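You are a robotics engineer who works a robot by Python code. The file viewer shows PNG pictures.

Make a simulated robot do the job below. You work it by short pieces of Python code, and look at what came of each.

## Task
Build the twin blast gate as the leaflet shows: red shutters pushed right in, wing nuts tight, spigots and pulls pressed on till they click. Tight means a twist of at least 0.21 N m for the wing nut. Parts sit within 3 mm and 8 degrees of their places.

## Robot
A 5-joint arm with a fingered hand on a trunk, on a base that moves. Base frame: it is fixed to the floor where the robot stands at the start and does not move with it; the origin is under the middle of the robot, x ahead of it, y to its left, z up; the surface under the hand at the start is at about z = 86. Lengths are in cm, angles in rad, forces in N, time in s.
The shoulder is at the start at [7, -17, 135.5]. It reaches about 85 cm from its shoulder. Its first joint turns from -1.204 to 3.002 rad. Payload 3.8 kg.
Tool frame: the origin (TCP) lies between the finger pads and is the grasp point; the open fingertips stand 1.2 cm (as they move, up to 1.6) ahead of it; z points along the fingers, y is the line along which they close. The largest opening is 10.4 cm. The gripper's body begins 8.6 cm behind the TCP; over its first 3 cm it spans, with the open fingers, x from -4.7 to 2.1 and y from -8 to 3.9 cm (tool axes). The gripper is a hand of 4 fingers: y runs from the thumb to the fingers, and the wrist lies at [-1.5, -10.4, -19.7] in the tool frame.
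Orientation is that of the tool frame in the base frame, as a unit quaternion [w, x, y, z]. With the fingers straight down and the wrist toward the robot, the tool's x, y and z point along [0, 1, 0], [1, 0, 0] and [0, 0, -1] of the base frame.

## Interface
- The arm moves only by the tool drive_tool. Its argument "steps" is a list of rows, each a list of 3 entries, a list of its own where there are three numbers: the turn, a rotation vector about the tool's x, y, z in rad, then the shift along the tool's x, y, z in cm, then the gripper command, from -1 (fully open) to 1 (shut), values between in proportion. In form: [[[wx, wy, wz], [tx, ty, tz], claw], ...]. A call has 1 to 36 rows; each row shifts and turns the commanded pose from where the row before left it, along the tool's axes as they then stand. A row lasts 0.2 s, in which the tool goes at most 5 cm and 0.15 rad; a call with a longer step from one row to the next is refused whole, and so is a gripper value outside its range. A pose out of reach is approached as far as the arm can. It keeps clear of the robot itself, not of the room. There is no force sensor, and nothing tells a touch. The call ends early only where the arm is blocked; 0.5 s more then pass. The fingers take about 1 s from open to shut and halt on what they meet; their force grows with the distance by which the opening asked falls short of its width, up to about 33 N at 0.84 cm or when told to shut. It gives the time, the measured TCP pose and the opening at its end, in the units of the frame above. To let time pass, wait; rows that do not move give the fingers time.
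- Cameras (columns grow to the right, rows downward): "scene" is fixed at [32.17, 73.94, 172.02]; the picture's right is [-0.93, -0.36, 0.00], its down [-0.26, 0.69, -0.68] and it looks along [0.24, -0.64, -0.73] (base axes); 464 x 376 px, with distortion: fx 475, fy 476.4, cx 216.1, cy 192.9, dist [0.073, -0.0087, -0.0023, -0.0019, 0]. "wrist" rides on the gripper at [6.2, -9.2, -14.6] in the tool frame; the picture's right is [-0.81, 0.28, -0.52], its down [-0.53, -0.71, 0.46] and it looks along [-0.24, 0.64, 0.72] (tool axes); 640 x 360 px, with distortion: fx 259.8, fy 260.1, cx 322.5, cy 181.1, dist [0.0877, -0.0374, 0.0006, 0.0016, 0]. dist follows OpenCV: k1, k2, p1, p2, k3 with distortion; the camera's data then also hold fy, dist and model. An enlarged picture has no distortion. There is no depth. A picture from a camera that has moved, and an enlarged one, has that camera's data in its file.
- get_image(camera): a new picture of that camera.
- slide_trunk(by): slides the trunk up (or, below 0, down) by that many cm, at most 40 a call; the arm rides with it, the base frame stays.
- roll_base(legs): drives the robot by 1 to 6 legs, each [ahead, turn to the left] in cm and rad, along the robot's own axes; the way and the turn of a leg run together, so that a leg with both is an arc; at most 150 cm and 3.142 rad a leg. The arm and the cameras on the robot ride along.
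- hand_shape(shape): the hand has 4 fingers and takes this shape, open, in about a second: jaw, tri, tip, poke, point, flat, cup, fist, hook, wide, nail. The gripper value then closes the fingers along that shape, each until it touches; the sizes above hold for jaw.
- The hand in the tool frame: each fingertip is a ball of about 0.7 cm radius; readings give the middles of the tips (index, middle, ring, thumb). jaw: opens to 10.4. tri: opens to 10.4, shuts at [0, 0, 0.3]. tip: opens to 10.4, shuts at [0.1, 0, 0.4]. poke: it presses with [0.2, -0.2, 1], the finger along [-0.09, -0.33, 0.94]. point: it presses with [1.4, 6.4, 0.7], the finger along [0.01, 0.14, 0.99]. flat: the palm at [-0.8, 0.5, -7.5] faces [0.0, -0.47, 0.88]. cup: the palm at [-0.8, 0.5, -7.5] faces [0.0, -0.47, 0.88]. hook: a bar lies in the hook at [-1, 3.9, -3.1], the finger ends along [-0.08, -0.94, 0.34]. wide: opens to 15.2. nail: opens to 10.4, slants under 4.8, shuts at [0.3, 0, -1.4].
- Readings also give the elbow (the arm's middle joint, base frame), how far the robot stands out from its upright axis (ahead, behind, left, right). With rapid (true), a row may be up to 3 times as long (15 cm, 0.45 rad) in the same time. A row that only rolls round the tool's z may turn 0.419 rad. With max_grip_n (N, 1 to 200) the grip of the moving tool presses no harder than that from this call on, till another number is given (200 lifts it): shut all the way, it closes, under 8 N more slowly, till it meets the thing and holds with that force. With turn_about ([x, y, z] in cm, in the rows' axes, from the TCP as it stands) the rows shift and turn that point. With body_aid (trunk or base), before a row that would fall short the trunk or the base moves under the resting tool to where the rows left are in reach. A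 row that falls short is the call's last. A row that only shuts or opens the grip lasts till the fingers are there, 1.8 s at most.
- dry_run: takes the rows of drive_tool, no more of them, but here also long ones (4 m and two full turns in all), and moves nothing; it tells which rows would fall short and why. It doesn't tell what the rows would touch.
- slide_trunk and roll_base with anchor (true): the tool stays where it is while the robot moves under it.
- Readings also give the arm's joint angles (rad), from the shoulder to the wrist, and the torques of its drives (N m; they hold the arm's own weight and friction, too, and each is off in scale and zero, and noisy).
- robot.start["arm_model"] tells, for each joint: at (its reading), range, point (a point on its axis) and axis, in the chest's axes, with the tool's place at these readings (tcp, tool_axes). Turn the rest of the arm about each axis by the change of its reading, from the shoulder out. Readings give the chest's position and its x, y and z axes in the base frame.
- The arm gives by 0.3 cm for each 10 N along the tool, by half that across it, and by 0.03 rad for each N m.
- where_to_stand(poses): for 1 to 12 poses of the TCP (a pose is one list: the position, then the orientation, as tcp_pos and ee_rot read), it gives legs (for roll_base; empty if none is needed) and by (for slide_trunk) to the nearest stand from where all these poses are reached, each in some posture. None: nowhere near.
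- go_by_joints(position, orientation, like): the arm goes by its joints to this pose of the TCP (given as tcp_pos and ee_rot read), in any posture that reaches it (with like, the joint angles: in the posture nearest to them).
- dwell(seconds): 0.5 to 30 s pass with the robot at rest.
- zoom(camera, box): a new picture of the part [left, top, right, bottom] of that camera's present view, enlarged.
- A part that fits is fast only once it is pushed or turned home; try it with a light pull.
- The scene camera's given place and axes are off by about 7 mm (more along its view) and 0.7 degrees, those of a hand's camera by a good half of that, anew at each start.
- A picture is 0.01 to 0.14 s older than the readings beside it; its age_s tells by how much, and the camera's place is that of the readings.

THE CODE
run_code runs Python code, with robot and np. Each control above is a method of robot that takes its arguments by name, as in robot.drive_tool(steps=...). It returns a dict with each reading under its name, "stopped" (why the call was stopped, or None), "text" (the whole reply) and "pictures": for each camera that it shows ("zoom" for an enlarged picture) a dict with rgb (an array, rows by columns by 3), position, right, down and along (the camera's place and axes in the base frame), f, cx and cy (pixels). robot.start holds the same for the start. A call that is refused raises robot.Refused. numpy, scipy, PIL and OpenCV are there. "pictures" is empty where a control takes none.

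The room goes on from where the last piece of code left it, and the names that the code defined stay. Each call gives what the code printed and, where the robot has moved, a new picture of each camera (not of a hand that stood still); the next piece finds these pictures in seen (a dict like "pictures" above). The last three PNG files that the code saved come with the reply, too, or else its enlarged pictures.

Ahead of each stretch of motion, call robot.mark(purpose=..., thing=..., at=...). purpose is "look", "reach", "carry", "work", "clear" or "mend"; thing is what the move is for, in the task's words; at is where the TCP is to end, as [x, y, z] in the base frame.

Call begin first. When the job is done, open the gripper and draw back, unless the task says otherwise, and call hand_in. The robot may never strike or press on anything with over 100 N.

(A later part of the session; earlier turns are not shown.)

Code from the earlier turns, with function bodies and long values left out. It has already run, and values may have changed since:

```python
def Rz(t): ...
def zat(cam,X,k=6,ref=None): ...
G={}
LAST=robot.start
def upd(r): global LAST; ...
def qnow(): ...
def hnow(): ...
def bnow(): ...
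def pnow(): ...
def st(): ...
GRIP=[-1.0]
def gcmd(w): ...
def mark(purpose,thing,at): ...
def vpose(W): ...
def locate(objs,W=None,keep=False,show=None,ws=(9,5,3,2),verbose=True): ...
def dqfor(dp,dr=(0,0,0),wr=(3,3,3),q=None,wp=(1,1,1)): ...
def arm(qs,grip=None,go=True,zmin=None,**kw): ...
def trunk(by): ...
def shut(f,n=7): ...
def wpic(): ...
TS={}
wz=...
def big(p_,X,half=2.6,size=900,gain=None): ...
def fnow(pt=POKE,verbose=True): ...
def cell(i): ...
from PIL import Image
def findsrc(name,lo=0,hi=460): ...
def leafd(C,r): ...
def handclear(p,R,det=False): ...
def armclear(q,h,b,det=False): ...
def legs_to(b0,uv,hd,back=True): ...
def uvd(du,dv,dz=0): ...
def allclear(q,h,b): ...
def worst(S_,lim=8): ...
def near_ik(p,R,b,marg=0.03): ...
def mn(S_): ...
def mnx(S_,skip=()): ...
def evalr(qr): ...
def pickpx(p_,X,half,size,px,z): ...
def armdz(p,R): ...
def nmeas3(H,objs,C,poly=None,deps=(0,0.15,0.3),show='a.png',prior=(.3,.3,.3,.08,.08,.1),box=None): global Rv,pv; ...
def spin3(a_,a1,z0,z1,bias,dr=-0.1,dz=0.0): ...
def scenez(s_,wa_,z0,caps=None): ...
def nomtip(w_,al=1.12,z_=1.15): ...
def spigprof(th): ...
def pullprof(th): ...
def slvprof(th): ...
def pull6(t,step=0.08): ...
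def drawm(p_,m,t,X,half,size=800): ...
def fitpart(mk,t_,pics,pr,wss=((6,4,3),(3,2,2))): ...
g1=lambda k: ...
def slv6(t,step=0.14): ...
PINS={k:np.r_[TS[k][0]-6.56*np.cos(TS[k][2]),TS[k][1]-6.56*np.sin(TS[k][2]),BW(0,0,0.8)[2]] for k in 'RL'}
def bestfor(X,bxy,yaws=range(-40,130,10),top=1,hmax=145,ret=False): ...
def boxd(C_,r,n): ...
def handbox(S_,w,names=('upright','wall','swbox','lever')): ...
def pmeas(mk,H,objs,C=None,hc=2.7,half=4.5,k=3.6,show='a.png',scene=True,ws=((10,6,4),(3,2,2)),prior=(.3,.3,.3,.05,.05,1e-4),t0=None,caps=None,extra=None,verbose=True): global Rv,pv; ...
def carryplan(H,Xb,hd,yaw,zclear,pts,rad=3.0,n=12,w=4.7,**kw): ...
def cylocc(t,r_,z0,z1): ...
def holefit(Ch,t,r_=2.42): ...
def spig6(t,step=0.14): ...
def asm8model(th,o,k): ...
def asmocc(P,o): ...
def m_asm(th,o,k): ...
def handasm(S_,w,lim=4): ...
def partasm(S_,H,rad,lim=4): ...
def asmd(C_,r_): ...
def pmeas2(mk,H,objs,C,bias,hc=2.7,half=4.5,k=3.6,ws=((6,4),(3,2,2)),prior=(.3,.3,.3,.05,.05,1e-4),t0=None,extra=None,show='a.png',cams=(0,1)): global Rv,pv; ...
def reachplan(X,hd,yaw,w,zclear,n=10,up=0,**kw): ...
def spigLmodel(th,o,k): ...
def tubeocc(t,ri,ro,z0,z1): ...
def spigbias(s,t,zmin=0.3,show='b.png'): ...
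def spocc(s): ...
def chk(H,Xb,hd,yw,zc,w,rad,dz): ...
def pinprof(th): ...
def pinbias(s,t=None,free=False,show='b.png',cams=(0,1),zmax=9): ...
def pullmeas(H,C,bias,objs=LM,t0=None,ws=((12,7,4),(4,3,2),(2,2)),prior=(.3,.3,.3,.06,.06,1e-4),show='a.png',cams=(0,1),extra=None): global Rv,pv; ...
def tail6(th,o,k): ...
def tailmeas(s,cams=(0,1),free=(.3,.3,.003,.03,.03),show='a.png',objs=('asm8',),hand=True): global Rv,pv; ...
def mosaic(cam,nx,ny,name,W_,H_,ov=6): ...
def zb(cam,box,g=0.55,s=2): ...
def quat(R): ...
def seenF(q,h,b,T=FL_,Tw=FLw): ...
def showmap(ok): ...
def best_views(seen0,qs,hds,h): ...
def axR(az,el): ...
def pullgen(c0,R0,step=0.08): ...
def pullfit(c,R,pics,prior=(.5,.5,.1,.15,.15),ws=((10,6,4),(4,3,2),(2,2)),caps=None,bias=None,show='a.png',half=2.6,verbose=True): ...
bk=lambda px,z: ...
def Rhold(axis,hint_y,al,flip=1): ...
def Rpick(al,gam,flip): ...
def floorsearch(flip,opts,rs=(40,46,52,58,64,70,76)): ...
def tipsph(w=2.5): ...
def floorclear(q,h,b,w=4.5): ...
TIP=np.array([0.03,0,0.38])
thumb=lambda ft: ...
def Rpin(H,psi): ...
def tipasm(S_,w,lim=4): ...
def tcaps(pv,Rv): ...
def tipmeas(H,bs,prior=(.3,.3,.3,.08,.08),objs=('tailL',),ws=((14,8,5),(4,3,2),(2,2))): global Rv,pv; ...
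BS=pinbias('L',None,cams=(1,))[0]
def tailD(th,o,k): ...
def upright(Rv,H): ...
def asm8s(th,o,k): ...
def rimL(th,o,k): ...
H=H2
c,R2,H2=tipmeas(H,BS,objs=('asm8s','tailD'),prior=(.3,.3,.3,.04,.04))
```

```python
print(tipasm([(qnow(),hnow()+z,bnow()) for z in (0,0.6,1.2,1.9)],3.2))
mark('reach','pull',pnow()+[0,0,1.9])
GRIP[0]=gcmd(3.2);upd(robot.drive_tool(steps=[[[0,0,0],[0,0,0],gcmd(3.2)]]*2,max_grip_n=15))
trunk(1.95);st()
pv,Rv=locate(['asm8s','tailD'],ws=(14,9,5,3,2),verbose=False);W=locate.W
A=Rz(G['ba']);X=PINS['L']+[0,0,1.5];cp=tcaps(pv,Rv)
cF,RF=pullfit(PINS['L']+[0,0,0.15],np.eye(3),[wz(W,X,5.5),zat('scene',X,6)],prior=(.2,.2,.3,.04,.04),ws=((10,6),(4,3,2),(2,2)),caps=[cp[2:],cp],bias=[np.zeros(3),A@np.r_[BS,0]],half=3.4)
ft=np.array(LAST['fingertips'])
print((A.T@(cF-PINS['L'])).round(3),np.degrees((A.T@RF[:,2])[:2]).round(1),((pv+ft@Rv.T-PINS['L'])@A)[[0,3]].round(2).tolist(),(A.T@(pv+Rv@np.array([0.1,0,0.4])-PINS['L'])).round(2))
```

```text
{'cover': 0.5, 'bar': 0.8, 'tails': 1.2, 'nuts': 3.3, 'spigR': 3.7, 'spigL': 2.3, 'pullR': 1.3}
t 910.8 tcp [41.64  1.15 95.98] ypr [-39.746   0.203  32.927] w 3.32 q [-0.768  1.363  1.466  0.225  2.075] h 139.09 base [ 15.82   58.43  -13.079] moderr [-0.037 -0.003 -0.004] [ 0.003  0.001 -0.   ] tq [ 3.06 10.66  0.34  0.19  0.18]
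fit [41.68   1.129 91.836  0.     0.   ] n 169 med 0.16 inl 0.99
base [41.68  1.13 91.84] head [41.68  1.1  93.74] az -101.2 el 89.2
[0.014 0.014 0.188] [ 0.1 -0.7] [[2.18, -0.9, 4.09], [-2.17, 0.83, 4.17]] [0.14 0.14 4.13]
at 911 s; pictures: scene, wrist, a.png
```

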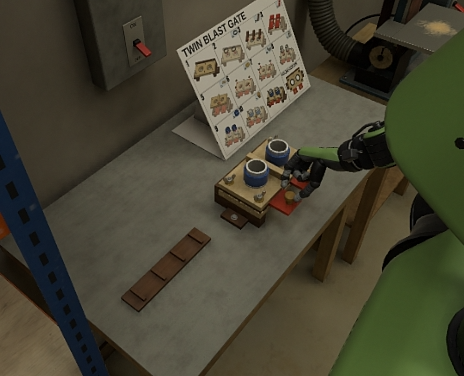

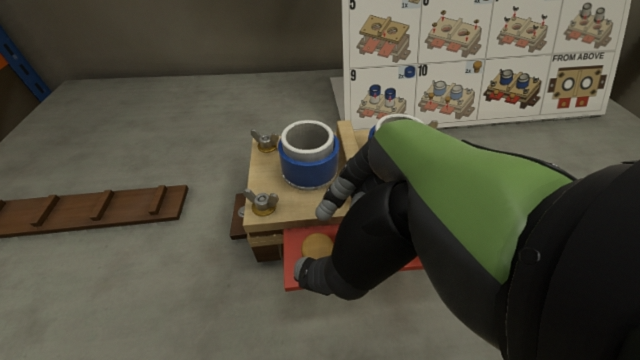

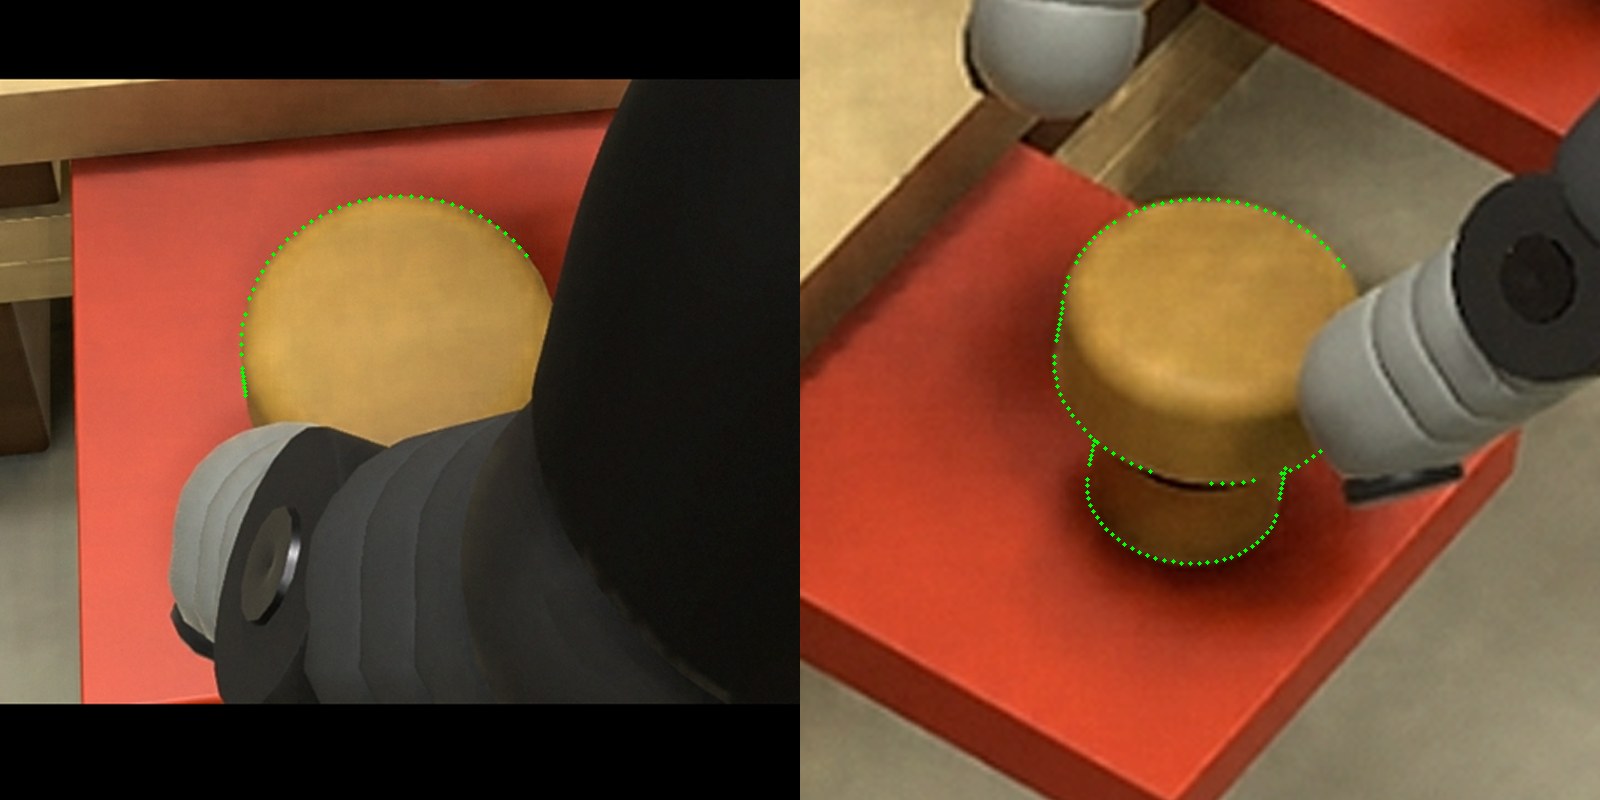

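```python
mark('work','pull',pnow()-[0,0,1.5])
shut(15,2);ft=np.array(LAST['fingertips']);print(ft)
e=((pv+ft@Rv.T-cF)@A)[[0,3]];print(e.round(2))
assert np.hypot(e[:,0],e[:,1]).max()<1.0
trunk(-1.3);st();fnow(TIP)
def freepull(z0=0.1,half=3.4):
    global pv,Rv
    pv,Rv=locate(['asm8s','tailD'],ws=(14,9,5,3,2),verbose=False);W=locate.W
    A=Rz(G['ba']);X=PINS['L']+[0,0,1.5];cp=tcaps(pv,Rv)
    cF,RF=pullfit(PINS['L']+[0,0,z0],np.eye(3),[wz(W,X,5.5),zat('scene',X,6)],prior=(.2,.2,.3,.04,.04),ws=((10,6),(4,3,2),(2,2)),caps=[cp,cp],bias=[np.zeros(3),A@np.r_[BS,0]],half=half)
    ft=np.array(LAST['fingertips'])
    print('pull',(A.T@(cF-PINS['L'])).round(3),np.degrees((A.T@RF[:,2])[:2]).round(1),'tips',((pv+ft@Rv.T-PINS['L'])@A)[[0,3]].round(2).tolist(),ft[[0,3]].tolist());return cF,RF
cF,RF=freepull()
```

```text
[[ 0.18  0.37  0.45]
 [-0.73 -0.36 -5.29]
 [-2.47 -0.75 -5.98]
 [-0.13 -0.49  0.2 ]]
[[ 0.5   0.08  3.94]
 [-0.44  0.03  3.98]]
t 913.8 tcp [41.4   0.94 95.59] ypr [-39.526  -0.12   32.964] w 0.04 q [-0.77   1.384  1.456  0.241  2.096] h 137.77 base [ 15.19   58.75  -13.155] moderr [ 0.151 -0.125  0.387] [-0.005 -0.007  0.   ] tq [-2.26  6.39  1.11 -1.2  -0.37]
F [ 11.4   2.2 -32. ] |F| 34.0 dir 11 resid [-0.41  0.68  0.11 -0.03  0.01]
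fit [41.672  1.141 91.667  0.     0.   ] n 197 med 0.3 inl 0.98
base [41.67  1.14 91.67] head [41.67  1.15 93.57] az 82.5 el 89.7
pull [0.003 0.023 0.019] [-0.1  0.3] tips [[0.48, -0.17, 3.58], [-0.36, 0.12, 3.81]] [[0.18, 0.37, 0.45], [0.27, -0.52, 0.24]]
at 914 s; pictures: scene, wrist, a.png
```

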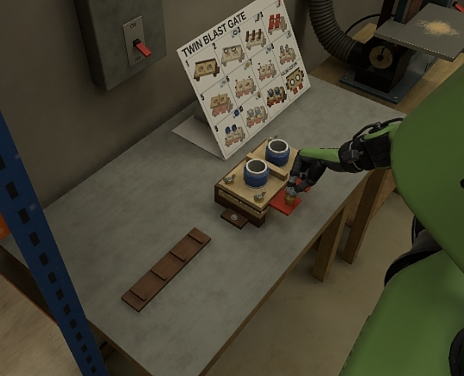

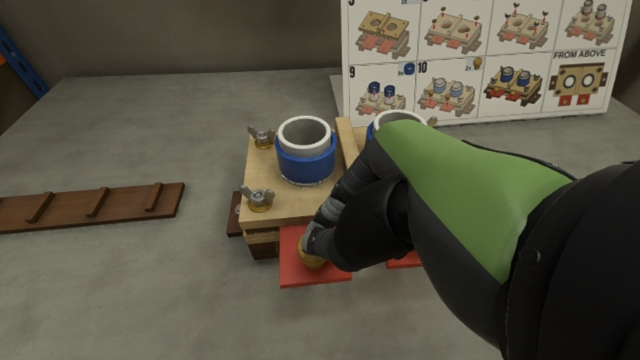

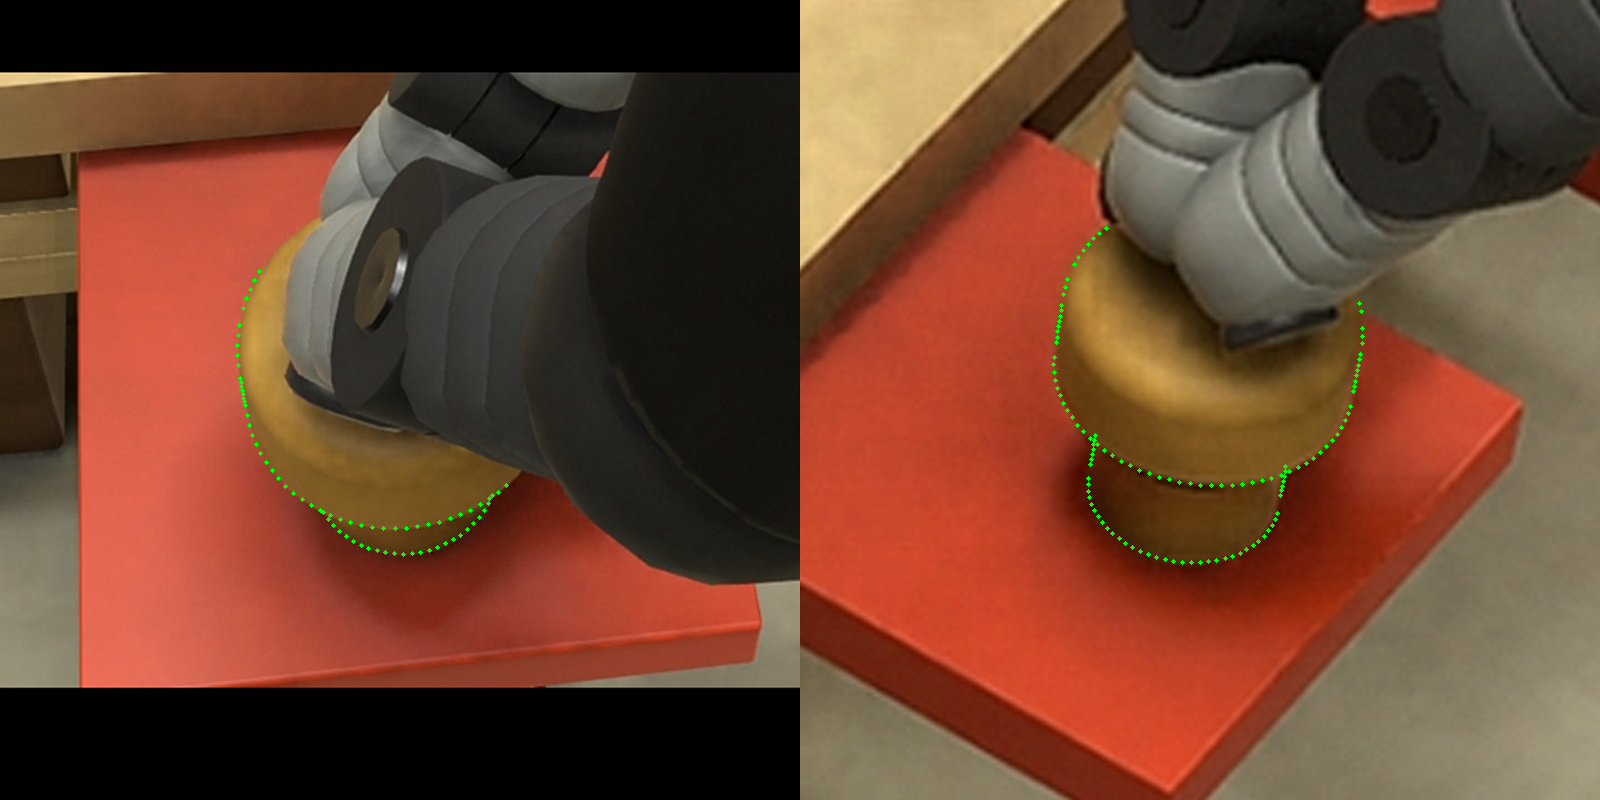

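```python
mark('reach','pull',pnow()-[0,0,1.6])
trunk(1.4);fnow(TIP)
GRIP[0]=gcmd(3.3);upd(robot.drive_tool(steps=[[[0,0,0],[0,0,0],gcmd(3.3)]]*2,max_grip_n=15));st()
cF,RF=freepull(0.02)
```

```text
F [-0.1 -0.3  0.3] |F| 0.4 dir -107 resid [ 0.19 -0.21 -0.05  0.01 -0.01]
t 916.4 tcp [41.63  1.12 95.92] ypr [-39.762   0.152  32.781] w 3.22 q [-0.768  1.363  1.466  0.225  2.077] h 139.08 base [ 15.78   58.38  -13.079] moderr [-0.012  0.015 -0.06 ] [-0.001  0.002  0.001] tq [ 3.26 11.45  0.16  0.25  0.22]
fit [41.832  1.205 91.718  0.002  0.   ] n 189 med 0.32 inl 0.98
base [41.83  1.21 91.72] head [41.82  1.19 93.62] az -129.1 el 89.3
pull [0.134 0.133 0.069] [-0.2 -0.6] tips [[2.27, -0.69, 4.02], [-2.23, 0.84, 4.08]] [[0.12, 2.24, 0.46], [-0.06, -2.51, 0.29]]
at 916 s; pictures: scene, wrist, a.png
```

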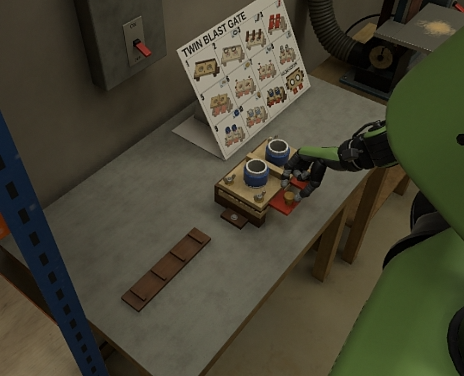

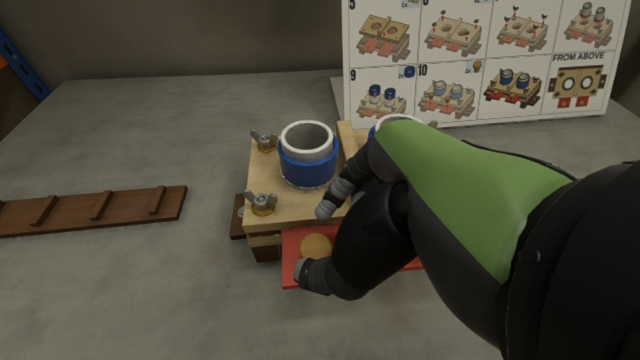

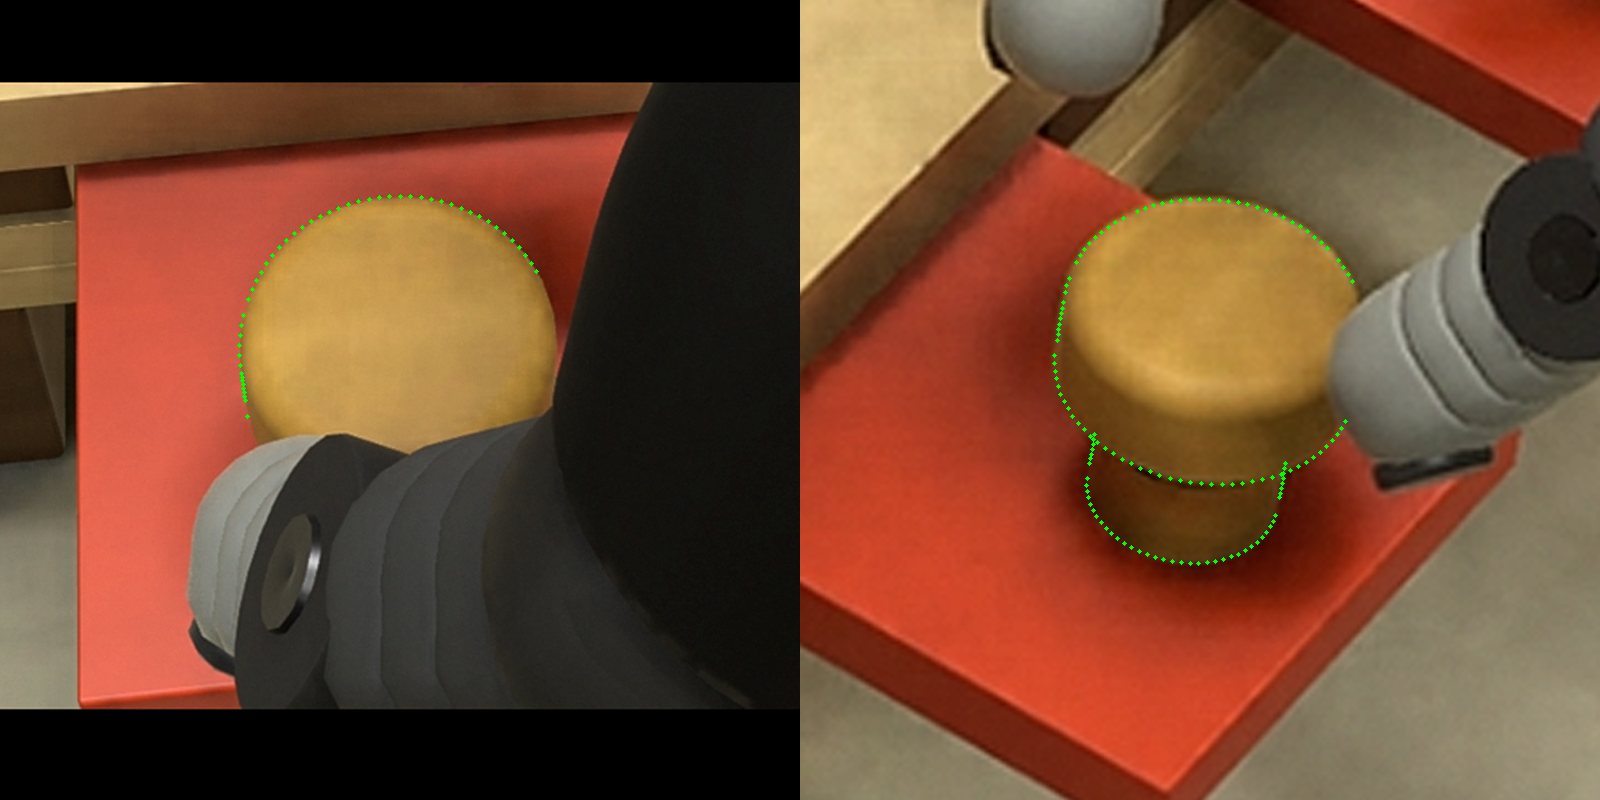

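```python
PULLS=['R','L']
def updL(th):
    TS['L']=np.r_[th[:2],th[3]];PINS['L']=np.r_[TS['L'][0]-6.56*np.cos(TS['L'][2]),TS['L'][1]-6.56*np.sin(TS['L'][2]),PINS['L'][2]]
thL=tailmeas('L',cams=(1,),show='b.png',hand=True)
updL(thL)
cF,RF=freepull(0.02)
print(A.T@(pv+Rv@TIP-cF), R2.T@np.zeros(3), Rv.T@(pv+Rv@TIP-cF-[0,0,(pv+Rv@TIP-cF)[2]]))
```

```text
fit [48.06  -0.871 90.849 -0.317  0.001] n 87 med 0.05 inl 0.98
L centre [-2.677  4.365  0.   ] yaw -0.17 pitch 0.04 pin [-9.236  4.384  0.805]
fit [41.82   1.206 91.728 -0.    -0.   ] n 184 med 0.18 inl 0.99
base [41.82  1.21 91.73] head [41.82  1.19 93.63] az -96.8 el 89.4
pull [-0.016  0.03   0.079] [ 0.1 -0.6] tips [[2.15, -0.79, 4.01], [-2.36, 0.74, 4.07]] [[0.12, 2.24, 0.46], [-0.06, -2.51, 0.29]]
[ 0.039 -0.101  3.954] [0. 0. 0.] [-0.067  0.073 -0.044]
at 916 s; pictures: b.png, a.png
```

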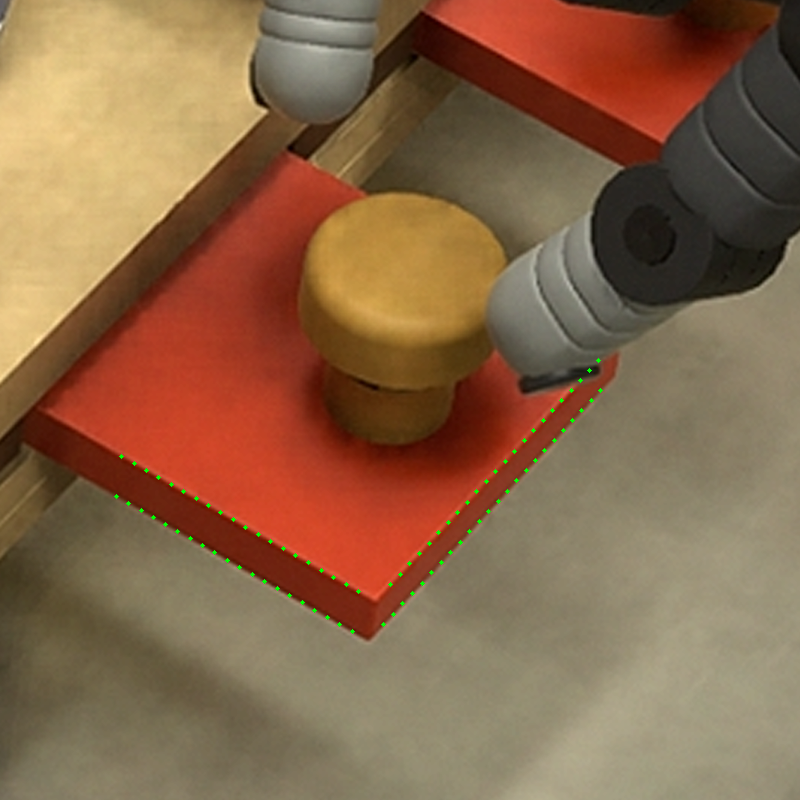

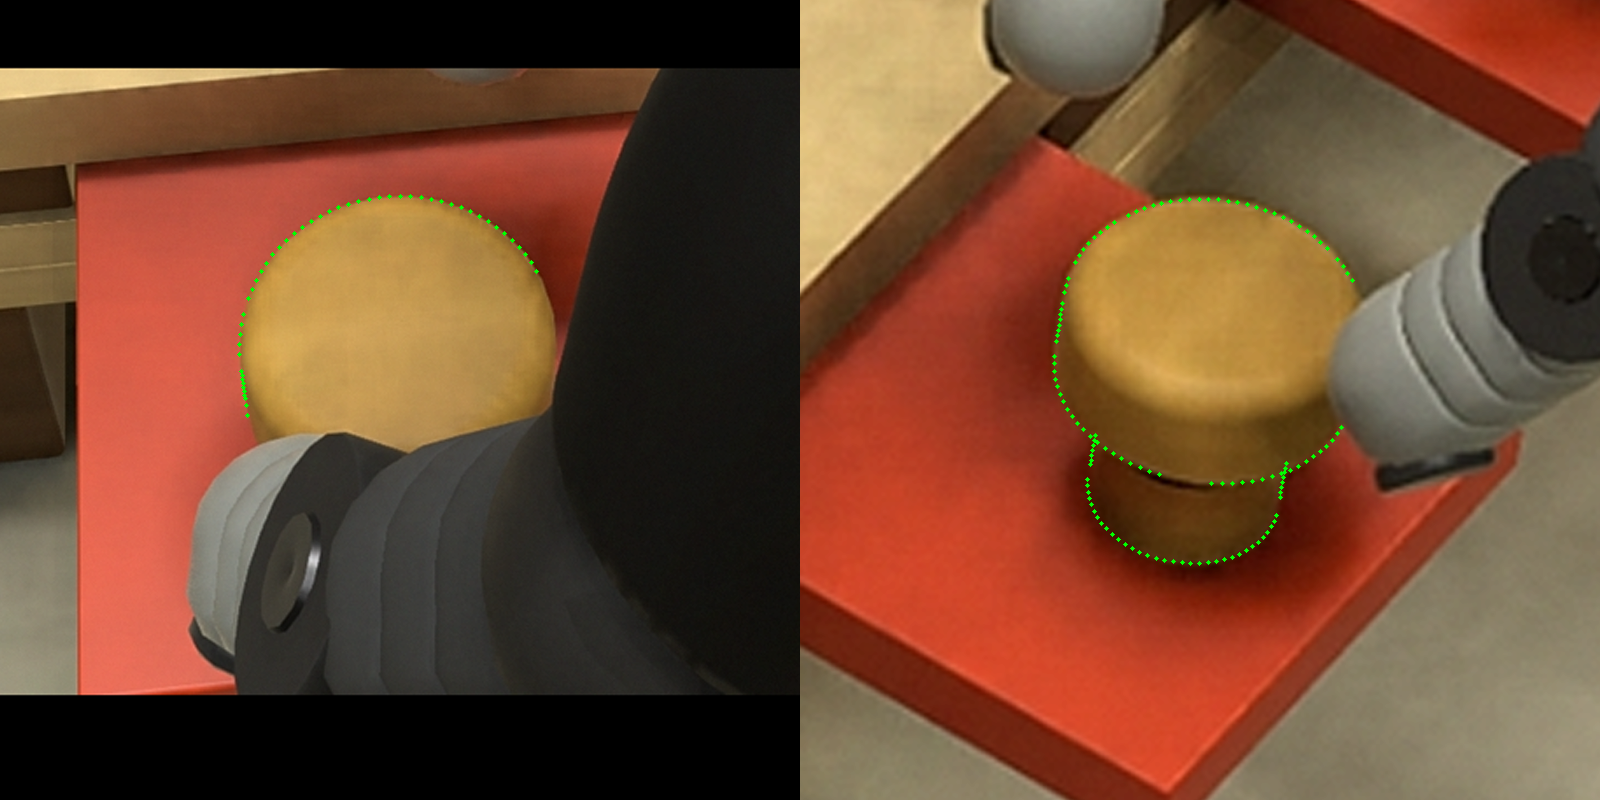

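```python
trunk(-2.1)
shut(3,4);st()
cF,RF=freepull(0.05);c_before=cF.copy();Sb=zat('scene',PINS['L']+[0,0,1],6)
ft=np.array(LAST['fingertips']);zz=(pv+ft@Rv.T-cF)[[0,3],2];print(zz)
assert 1.65<zz.min() and zz.max()<2.2 and 1.8<LAST['grip_width']<2.6
mark('work','pull',pnow()+[0,0,0.45])
trunk(0.45);st();fnow(TIP)
Sc=zat('scene',PINS['L']+[0,0,1],6)
thL2=tailmeas('L',cams=(1,),show='b.png',hand=True,free=(.3,.3,.003,.03,.06))
cF,RF=freepull(0.15)
Image.fromarray(np.hstack([big(s,PINS['L']+[0,0,1],3.4,800)[0] for s in (Sb,Sc)])).save('c.png')
```

```text
t 919.0 tcp [41.6   1.12 93.91] ypr [-39.762   0.152  32.781] w 1.91 q [-0.768  1.363  1.466  0.225  2.077] h 137.05 base [ 15.77   58.25  -13.079] moderr [-0.032  0.145 -0.04 ] [-0.001  0.002  0.001] tq [ 3.55 11.01  0.33  0.26  0.22]
fit [41.787  1.196 91.752  0.     0.001] n 174 med 0.18 inl 0.99
base [41.79  1.2  91.75] head [41.8   1.18 93.65] az -49.5 el 89.5
pull [-0.044  0.009  0.104] [ 0.4 -0.3] tips [[1.75, -0.69, 1.86], [-1.65, 0.61, 1.97]] [[0.02, 1.82, 0.43], [0.03, -1.82, 0.31]]
[1.753 1.861]
t 919.6 tcp [41.44  1.19 94.24] ypr [-39.762   0.152  32.781] w 1.84 q [-0.768  1.36   1.468  0.223  2.073] h 137.51 base [ 15.91   58.37  -13.073] moderr [-0.296  0.004 -0.088] [ 0.     0.002 -0.   ] tq [ 3.37 11.23  0.26  0.41  0.23]
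F [-1.6  0.4  2. ] |F| 2.6 dir 165 resid [-0.05 -0.08  0.   -0.01  0.02]
fit [48.034 -0.881 90.849 -0.311  0.009] n 74 med 0.05 inl 0.99
L centre [-2.698  4.348  0.   ] yaw 0.17 pitch 0.53 pin [-9.251  4.328  0.86 ]
fit [41.775  1.199 91.834 -0.     0.   ] n 165 med 0.19 inl 0.99
base [41.78  1.2  91.83] head [41.8   1.17 93.73] az -53.8 el 88.8
pull [-0.056  0.009  0.185] [ 1.  -0.7] tips [[1.65, -0.72, 2.37], [-1.68, 0.49, 2.46]] [[0.02, 1.82, 0.43], [-0.03, -1.72, 0.31]]
at 920 s; pictures: scene, wrist, b.png, a.png, c.png
```

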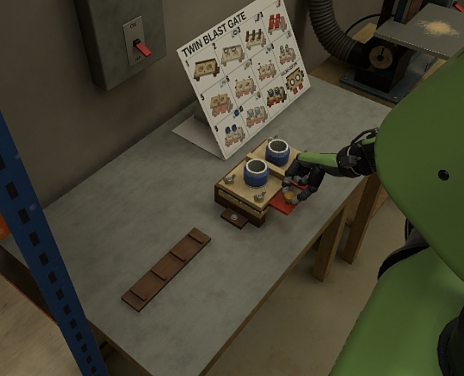

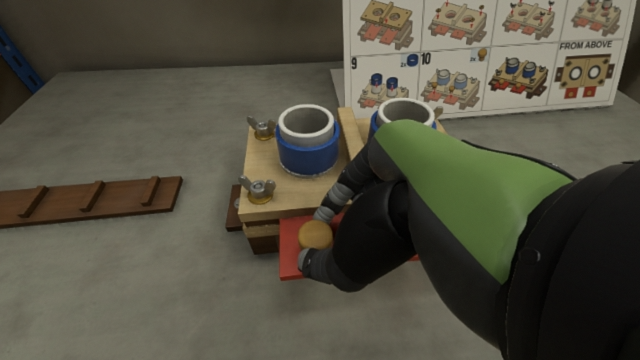

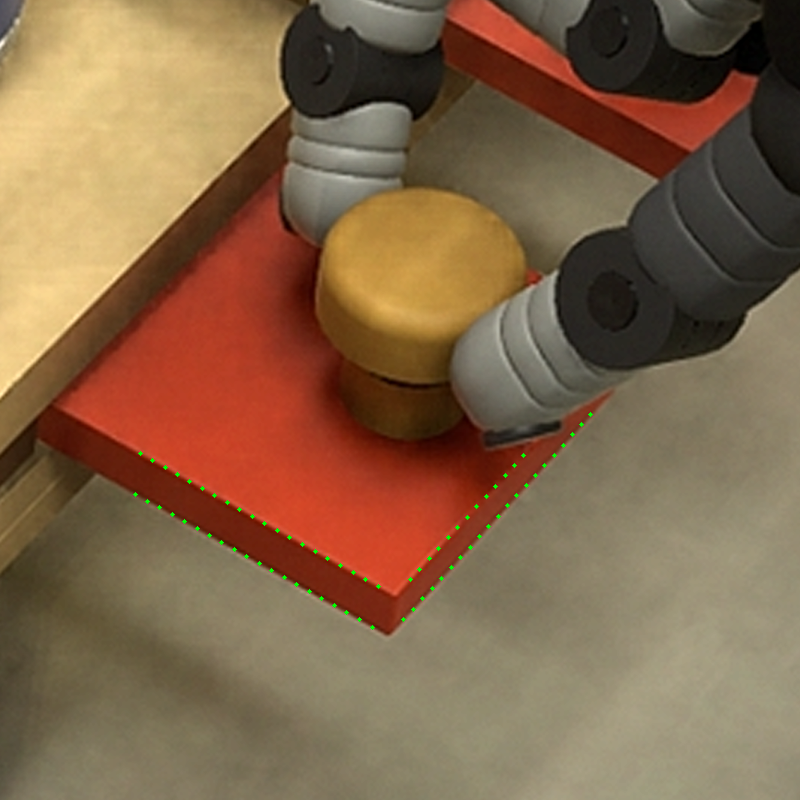

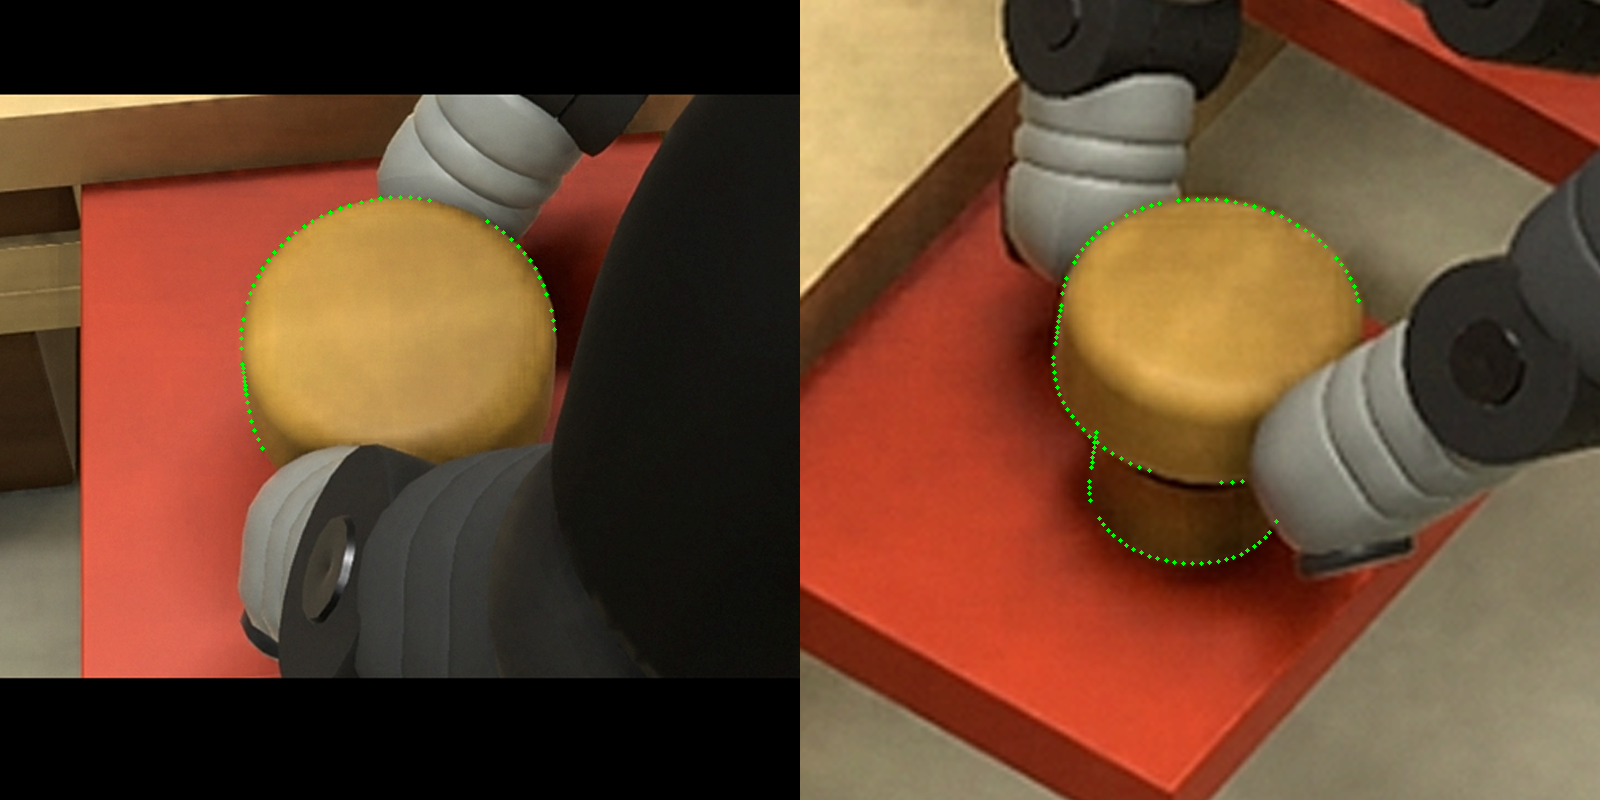

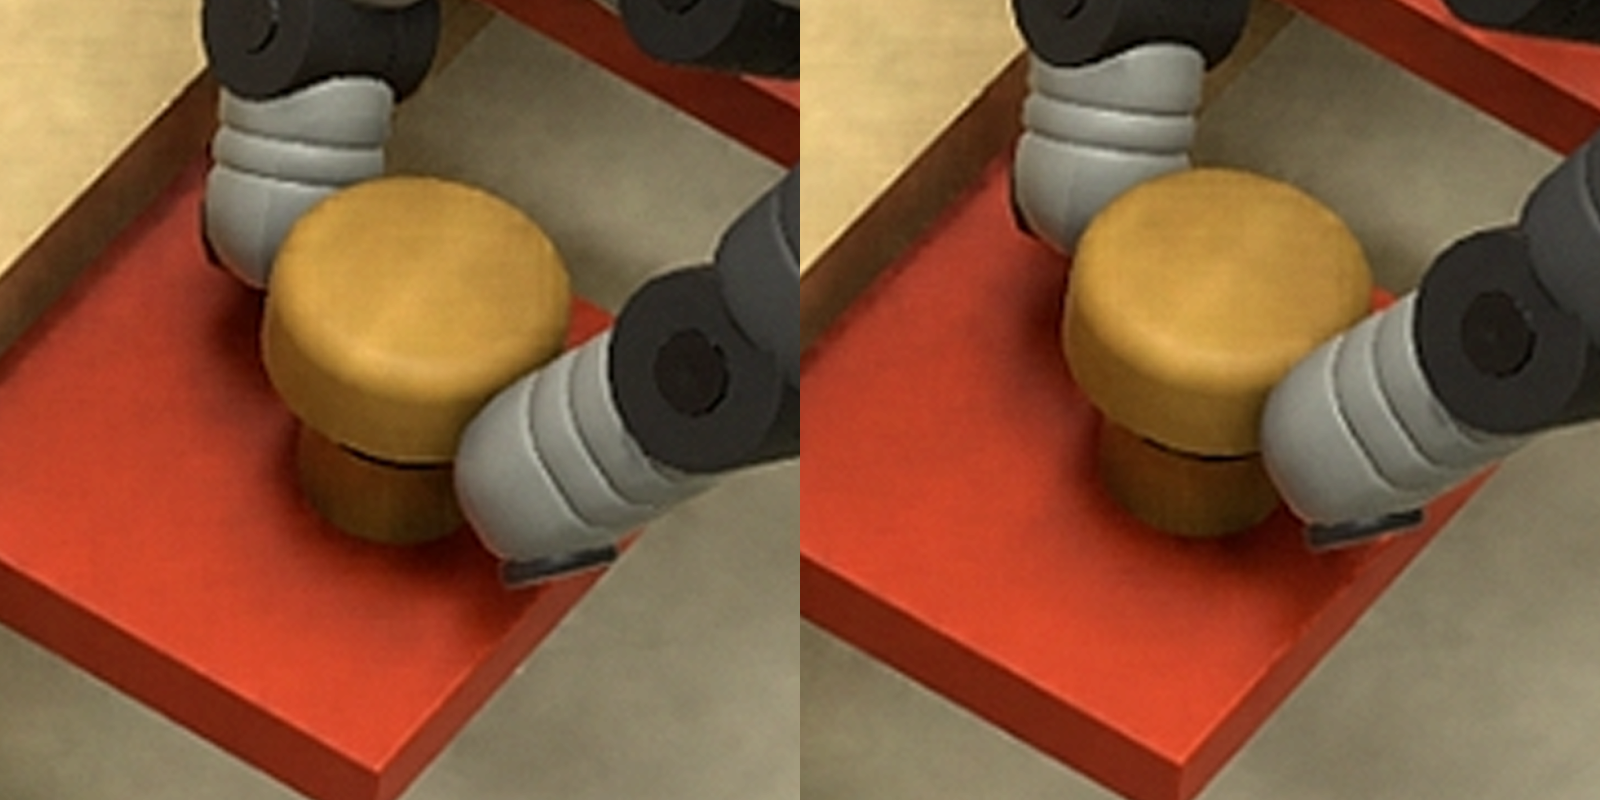

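```python
d=A@np.array([0.75,0.0,0]);q,dza,dz=armdz(pv+d,Rv);print(q-qnow(),dza,dz)
for k in (-0.35,):
    print(tipasm([(qnow()+(q-qnow())*t,hnow()+k-dza*t,bnow()) for t in (0,0.5,1)],1.9),tipasm([(q,hnow()+k-dza+z,bnow()) for z in (0,1,2,3,5)],3.0))
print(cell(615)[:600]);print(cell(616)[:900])
print(findsrc('armdz',0,700)[1])
```

```text
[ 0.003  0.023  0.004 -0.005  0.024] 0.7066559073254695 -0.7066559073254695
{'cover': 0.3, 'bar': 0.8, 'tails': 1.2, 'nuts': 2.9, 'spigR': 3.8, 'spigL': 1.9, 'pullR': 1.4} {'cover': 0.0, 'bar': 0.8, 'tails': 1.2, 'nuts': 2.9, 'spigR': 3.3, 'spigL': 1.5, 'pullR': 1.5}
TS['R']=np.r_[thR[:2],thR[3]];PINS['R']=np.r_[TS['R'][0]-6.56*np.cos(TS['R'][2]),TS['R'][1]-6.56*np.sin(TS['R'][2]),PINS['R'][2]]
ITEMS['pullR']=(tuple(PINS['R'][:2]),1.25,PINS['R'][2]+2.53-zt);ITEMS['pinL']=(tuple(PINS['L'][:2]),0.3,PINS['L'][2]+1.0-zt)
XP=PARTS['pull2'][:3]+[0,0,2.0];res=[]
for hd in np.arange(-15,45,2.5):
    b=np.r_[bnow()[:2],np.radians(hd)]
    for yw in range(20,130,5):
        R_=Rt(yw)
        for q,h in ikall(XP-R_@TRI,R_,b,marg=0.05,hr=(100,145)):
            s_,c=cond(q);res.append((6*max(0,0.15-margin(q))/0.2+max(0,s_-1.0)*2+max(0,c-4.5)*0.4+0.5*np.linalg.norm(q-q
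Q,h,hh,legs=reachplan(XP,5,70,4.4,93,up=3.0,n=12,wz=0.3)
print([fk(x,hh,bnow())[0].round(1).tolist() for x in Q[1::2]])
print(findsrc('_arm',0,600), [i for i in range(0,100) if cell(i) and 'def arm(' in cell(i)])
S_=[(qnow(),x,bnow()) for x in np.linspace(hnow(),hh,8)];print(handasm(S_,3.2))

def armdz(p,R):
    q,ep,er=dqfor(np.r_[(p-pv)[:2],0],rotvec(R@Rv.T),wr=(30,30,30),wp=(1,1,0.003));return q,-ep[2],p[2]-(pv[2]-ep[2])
at 920 s; pictures: none, as the robot has not moved
```

```python
print(findsrc('dqfor',0,700)[1]);print(findsrc('asmd',0,700)[1]);print(findsrc('tipsph',0,700)[1])
for wr in (1,3,10):
    q,ep,er=dqfor(A@np.array([0.72,0,0]),np.zeros(3),wr=(wr,wr,wr),wp=(1,1,1));print(wr,q-qnow(),ep,np.degrees(er))
    print(np.array(arm(q,go=False,nmin=3),dtype=object))
```

```text
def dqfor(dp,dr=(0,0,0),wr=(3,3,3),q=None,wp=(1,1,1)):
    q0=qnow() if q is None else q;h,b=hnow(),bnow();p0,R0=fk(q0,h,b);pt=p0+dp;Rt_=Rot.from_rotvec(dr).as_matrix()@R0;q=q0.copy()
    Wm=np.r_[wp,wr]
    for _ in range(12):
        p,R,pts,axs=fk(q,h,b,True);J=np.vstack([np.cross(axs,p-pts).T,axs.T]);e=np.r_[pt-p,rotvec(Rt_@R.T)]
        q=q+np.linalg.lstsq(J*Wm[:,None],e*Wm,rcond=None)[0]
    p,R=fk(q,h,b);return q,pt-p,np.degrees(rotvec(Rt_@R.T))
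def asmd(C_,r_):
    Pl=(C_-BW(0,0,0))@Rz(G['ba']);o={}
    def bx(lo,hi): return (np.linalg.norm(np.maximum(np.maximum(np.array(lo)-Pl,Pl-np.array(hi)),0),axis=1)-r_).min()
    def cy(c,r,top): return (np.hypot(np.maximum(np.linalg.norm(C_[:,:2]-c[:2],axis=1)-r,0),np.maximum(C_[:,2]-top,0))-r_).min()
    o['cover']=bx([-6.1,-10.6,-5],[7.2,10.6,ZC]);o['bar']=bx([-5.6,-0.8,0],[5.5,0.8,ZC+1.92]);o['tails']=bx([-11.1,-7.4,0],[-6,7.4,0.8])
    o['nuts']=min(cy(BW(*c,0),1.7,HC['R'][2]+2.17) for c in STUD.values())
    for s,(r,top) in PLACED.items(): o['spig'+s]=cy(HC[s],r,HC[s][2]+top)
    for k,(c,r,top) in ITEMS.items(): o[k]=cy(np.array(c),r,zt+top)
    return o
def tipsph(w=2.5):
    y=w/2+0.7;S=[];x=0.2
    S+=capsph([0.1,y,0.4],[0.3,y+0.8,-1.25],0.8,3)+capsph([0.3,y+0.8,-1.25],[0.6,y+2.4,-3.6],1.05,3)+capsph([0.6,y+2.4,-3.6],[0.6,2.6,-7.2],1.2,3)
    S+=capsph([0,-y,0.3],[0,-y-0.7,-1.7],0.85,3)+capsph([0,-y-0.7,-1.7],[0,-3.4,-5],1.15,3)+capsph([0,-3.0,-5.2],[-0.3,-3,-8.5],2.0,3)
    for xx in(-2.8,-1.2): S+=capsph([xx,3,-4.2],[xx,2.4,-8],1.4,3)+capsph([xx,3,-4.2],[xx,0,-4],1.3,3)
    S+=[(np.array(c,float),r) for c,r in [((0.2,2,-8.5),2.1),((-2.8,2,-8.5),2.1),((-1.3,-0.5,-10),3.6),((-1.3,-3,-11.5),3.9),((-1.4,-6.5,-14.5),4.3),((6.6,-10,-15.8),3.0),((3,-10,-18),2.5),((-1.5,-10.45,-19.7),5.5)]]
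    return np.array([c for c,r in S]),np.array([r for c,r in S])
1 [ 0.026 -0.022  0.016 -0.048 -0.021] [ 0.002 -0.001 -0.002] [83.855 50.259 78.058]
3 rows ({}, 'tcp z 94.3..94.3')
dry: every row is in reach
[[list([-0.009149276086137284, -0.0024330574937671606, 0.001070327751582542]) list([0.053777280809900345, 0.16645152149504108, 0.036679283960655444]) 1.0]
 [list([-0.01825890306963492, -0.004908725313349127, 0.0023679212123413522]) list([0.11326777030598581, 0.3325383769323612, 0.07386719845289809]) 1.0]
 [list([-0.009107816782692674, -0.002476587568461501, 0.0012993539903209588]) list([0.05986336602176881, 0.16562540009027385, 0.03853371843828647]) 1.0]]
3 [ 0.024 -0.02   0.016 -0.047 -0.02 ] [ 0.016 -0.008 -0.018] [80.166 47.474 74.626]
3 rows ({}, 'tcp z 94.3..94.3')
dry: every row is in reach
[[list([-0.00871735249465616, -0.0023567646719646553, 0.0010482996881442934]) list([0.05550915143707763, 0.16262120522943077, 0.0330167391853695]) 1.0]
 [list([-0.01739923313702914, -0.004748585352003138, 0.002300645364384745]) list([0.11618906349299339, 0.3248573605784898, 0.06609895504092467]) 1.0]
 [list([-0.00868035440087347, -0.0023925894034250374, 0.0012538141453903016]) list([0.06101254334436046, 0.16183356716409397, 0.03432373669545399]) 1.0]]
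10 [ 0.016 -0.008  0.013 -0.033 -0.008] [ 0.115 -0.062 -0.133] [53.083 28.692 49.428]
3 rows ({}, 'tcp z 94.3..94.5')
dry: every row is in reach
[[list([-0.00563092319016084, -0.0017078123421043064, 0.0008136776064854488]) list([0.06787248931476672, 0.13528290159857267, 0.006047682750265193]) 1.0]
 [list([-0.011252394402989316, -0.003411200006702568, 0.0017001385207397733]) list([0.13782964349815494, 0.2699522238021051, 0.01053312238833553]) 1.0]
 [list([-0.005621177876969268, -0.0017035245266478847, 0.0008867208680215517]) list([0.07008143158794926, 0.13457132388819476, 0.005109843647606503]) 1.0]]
at 920 s; pictures: scene, wrist
```

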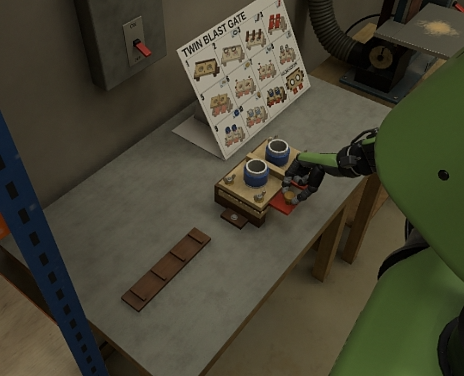

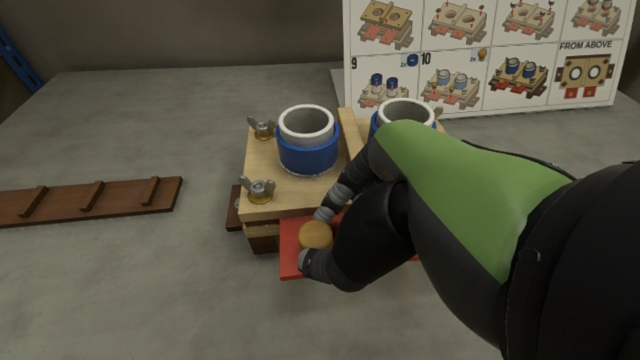

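```python
d=A@np.array([0.72,0,0]);mark('work','shutter',pnow()+d-[0,0,0.27])
trunk(-0.27)
q,ep,er=dqfor(d,np.zeros(3),wr=(1,1,1),wp=(1,1,1))
GRIP[0]=1.0;arm(q,nmin=3,max_grip_n=6);st();fnow(TIP)
pv,Rv=vpose(wpic())
TS['L'][:2]+=(A@[0.45,0,0])[:2];PINS['L']+=A@[0.45,0,0]
thL=tailmeas('L',cams=(1,),show='b.png',hand=True);updL(thL)
cF,RF=freepull(0.08)
```

```text
t 921.1 tcp [42.22  0.8  94.05] ypr [-40.92   -1.255  32.097] w 1.99 q [-0.749  1.351  1.482  0.18   2.059] h 136.99 base [ 15.7    58.4   -13.091] moderr [ 0.05  -0.083  0.094] [ 0.001 -0.001 -0.003] tq [ 4.94 11.77  0.54  0.04  0.23]
F [ 5.  -1.  -2.9] |F| 5.9 dir -11 resid [ 0.06 -0.05 -0.02  0.01 -0.01]
fit [48.496 -1.138 90.849 -0.322 -0.007] n 76 med 0.06 inl 1.0
L centre [-2.18   4.245  0.   ] yaw -0.47 pitch -0.42 pin [-8.745  4.299  0.752]
fit [42.245  1.009 91.705  0.002  0.001] n 164 med 0.26 inl 0.98
base [42.24  1.01 91.71] head [42.26  0.97 93.6 ] az -73.0 el 88.6
pull [-0.049  0.059  0.057] [ 0.8 -1.1] tips [[1.72, -0.78, 2.24], [-1.53, 0.57, 2.11]] [[0.01, 1.72, 0.3], [-0.03, -1.8, 0.33]]
at 921 s; pictures: scene, wrist, b.png, a.png
```

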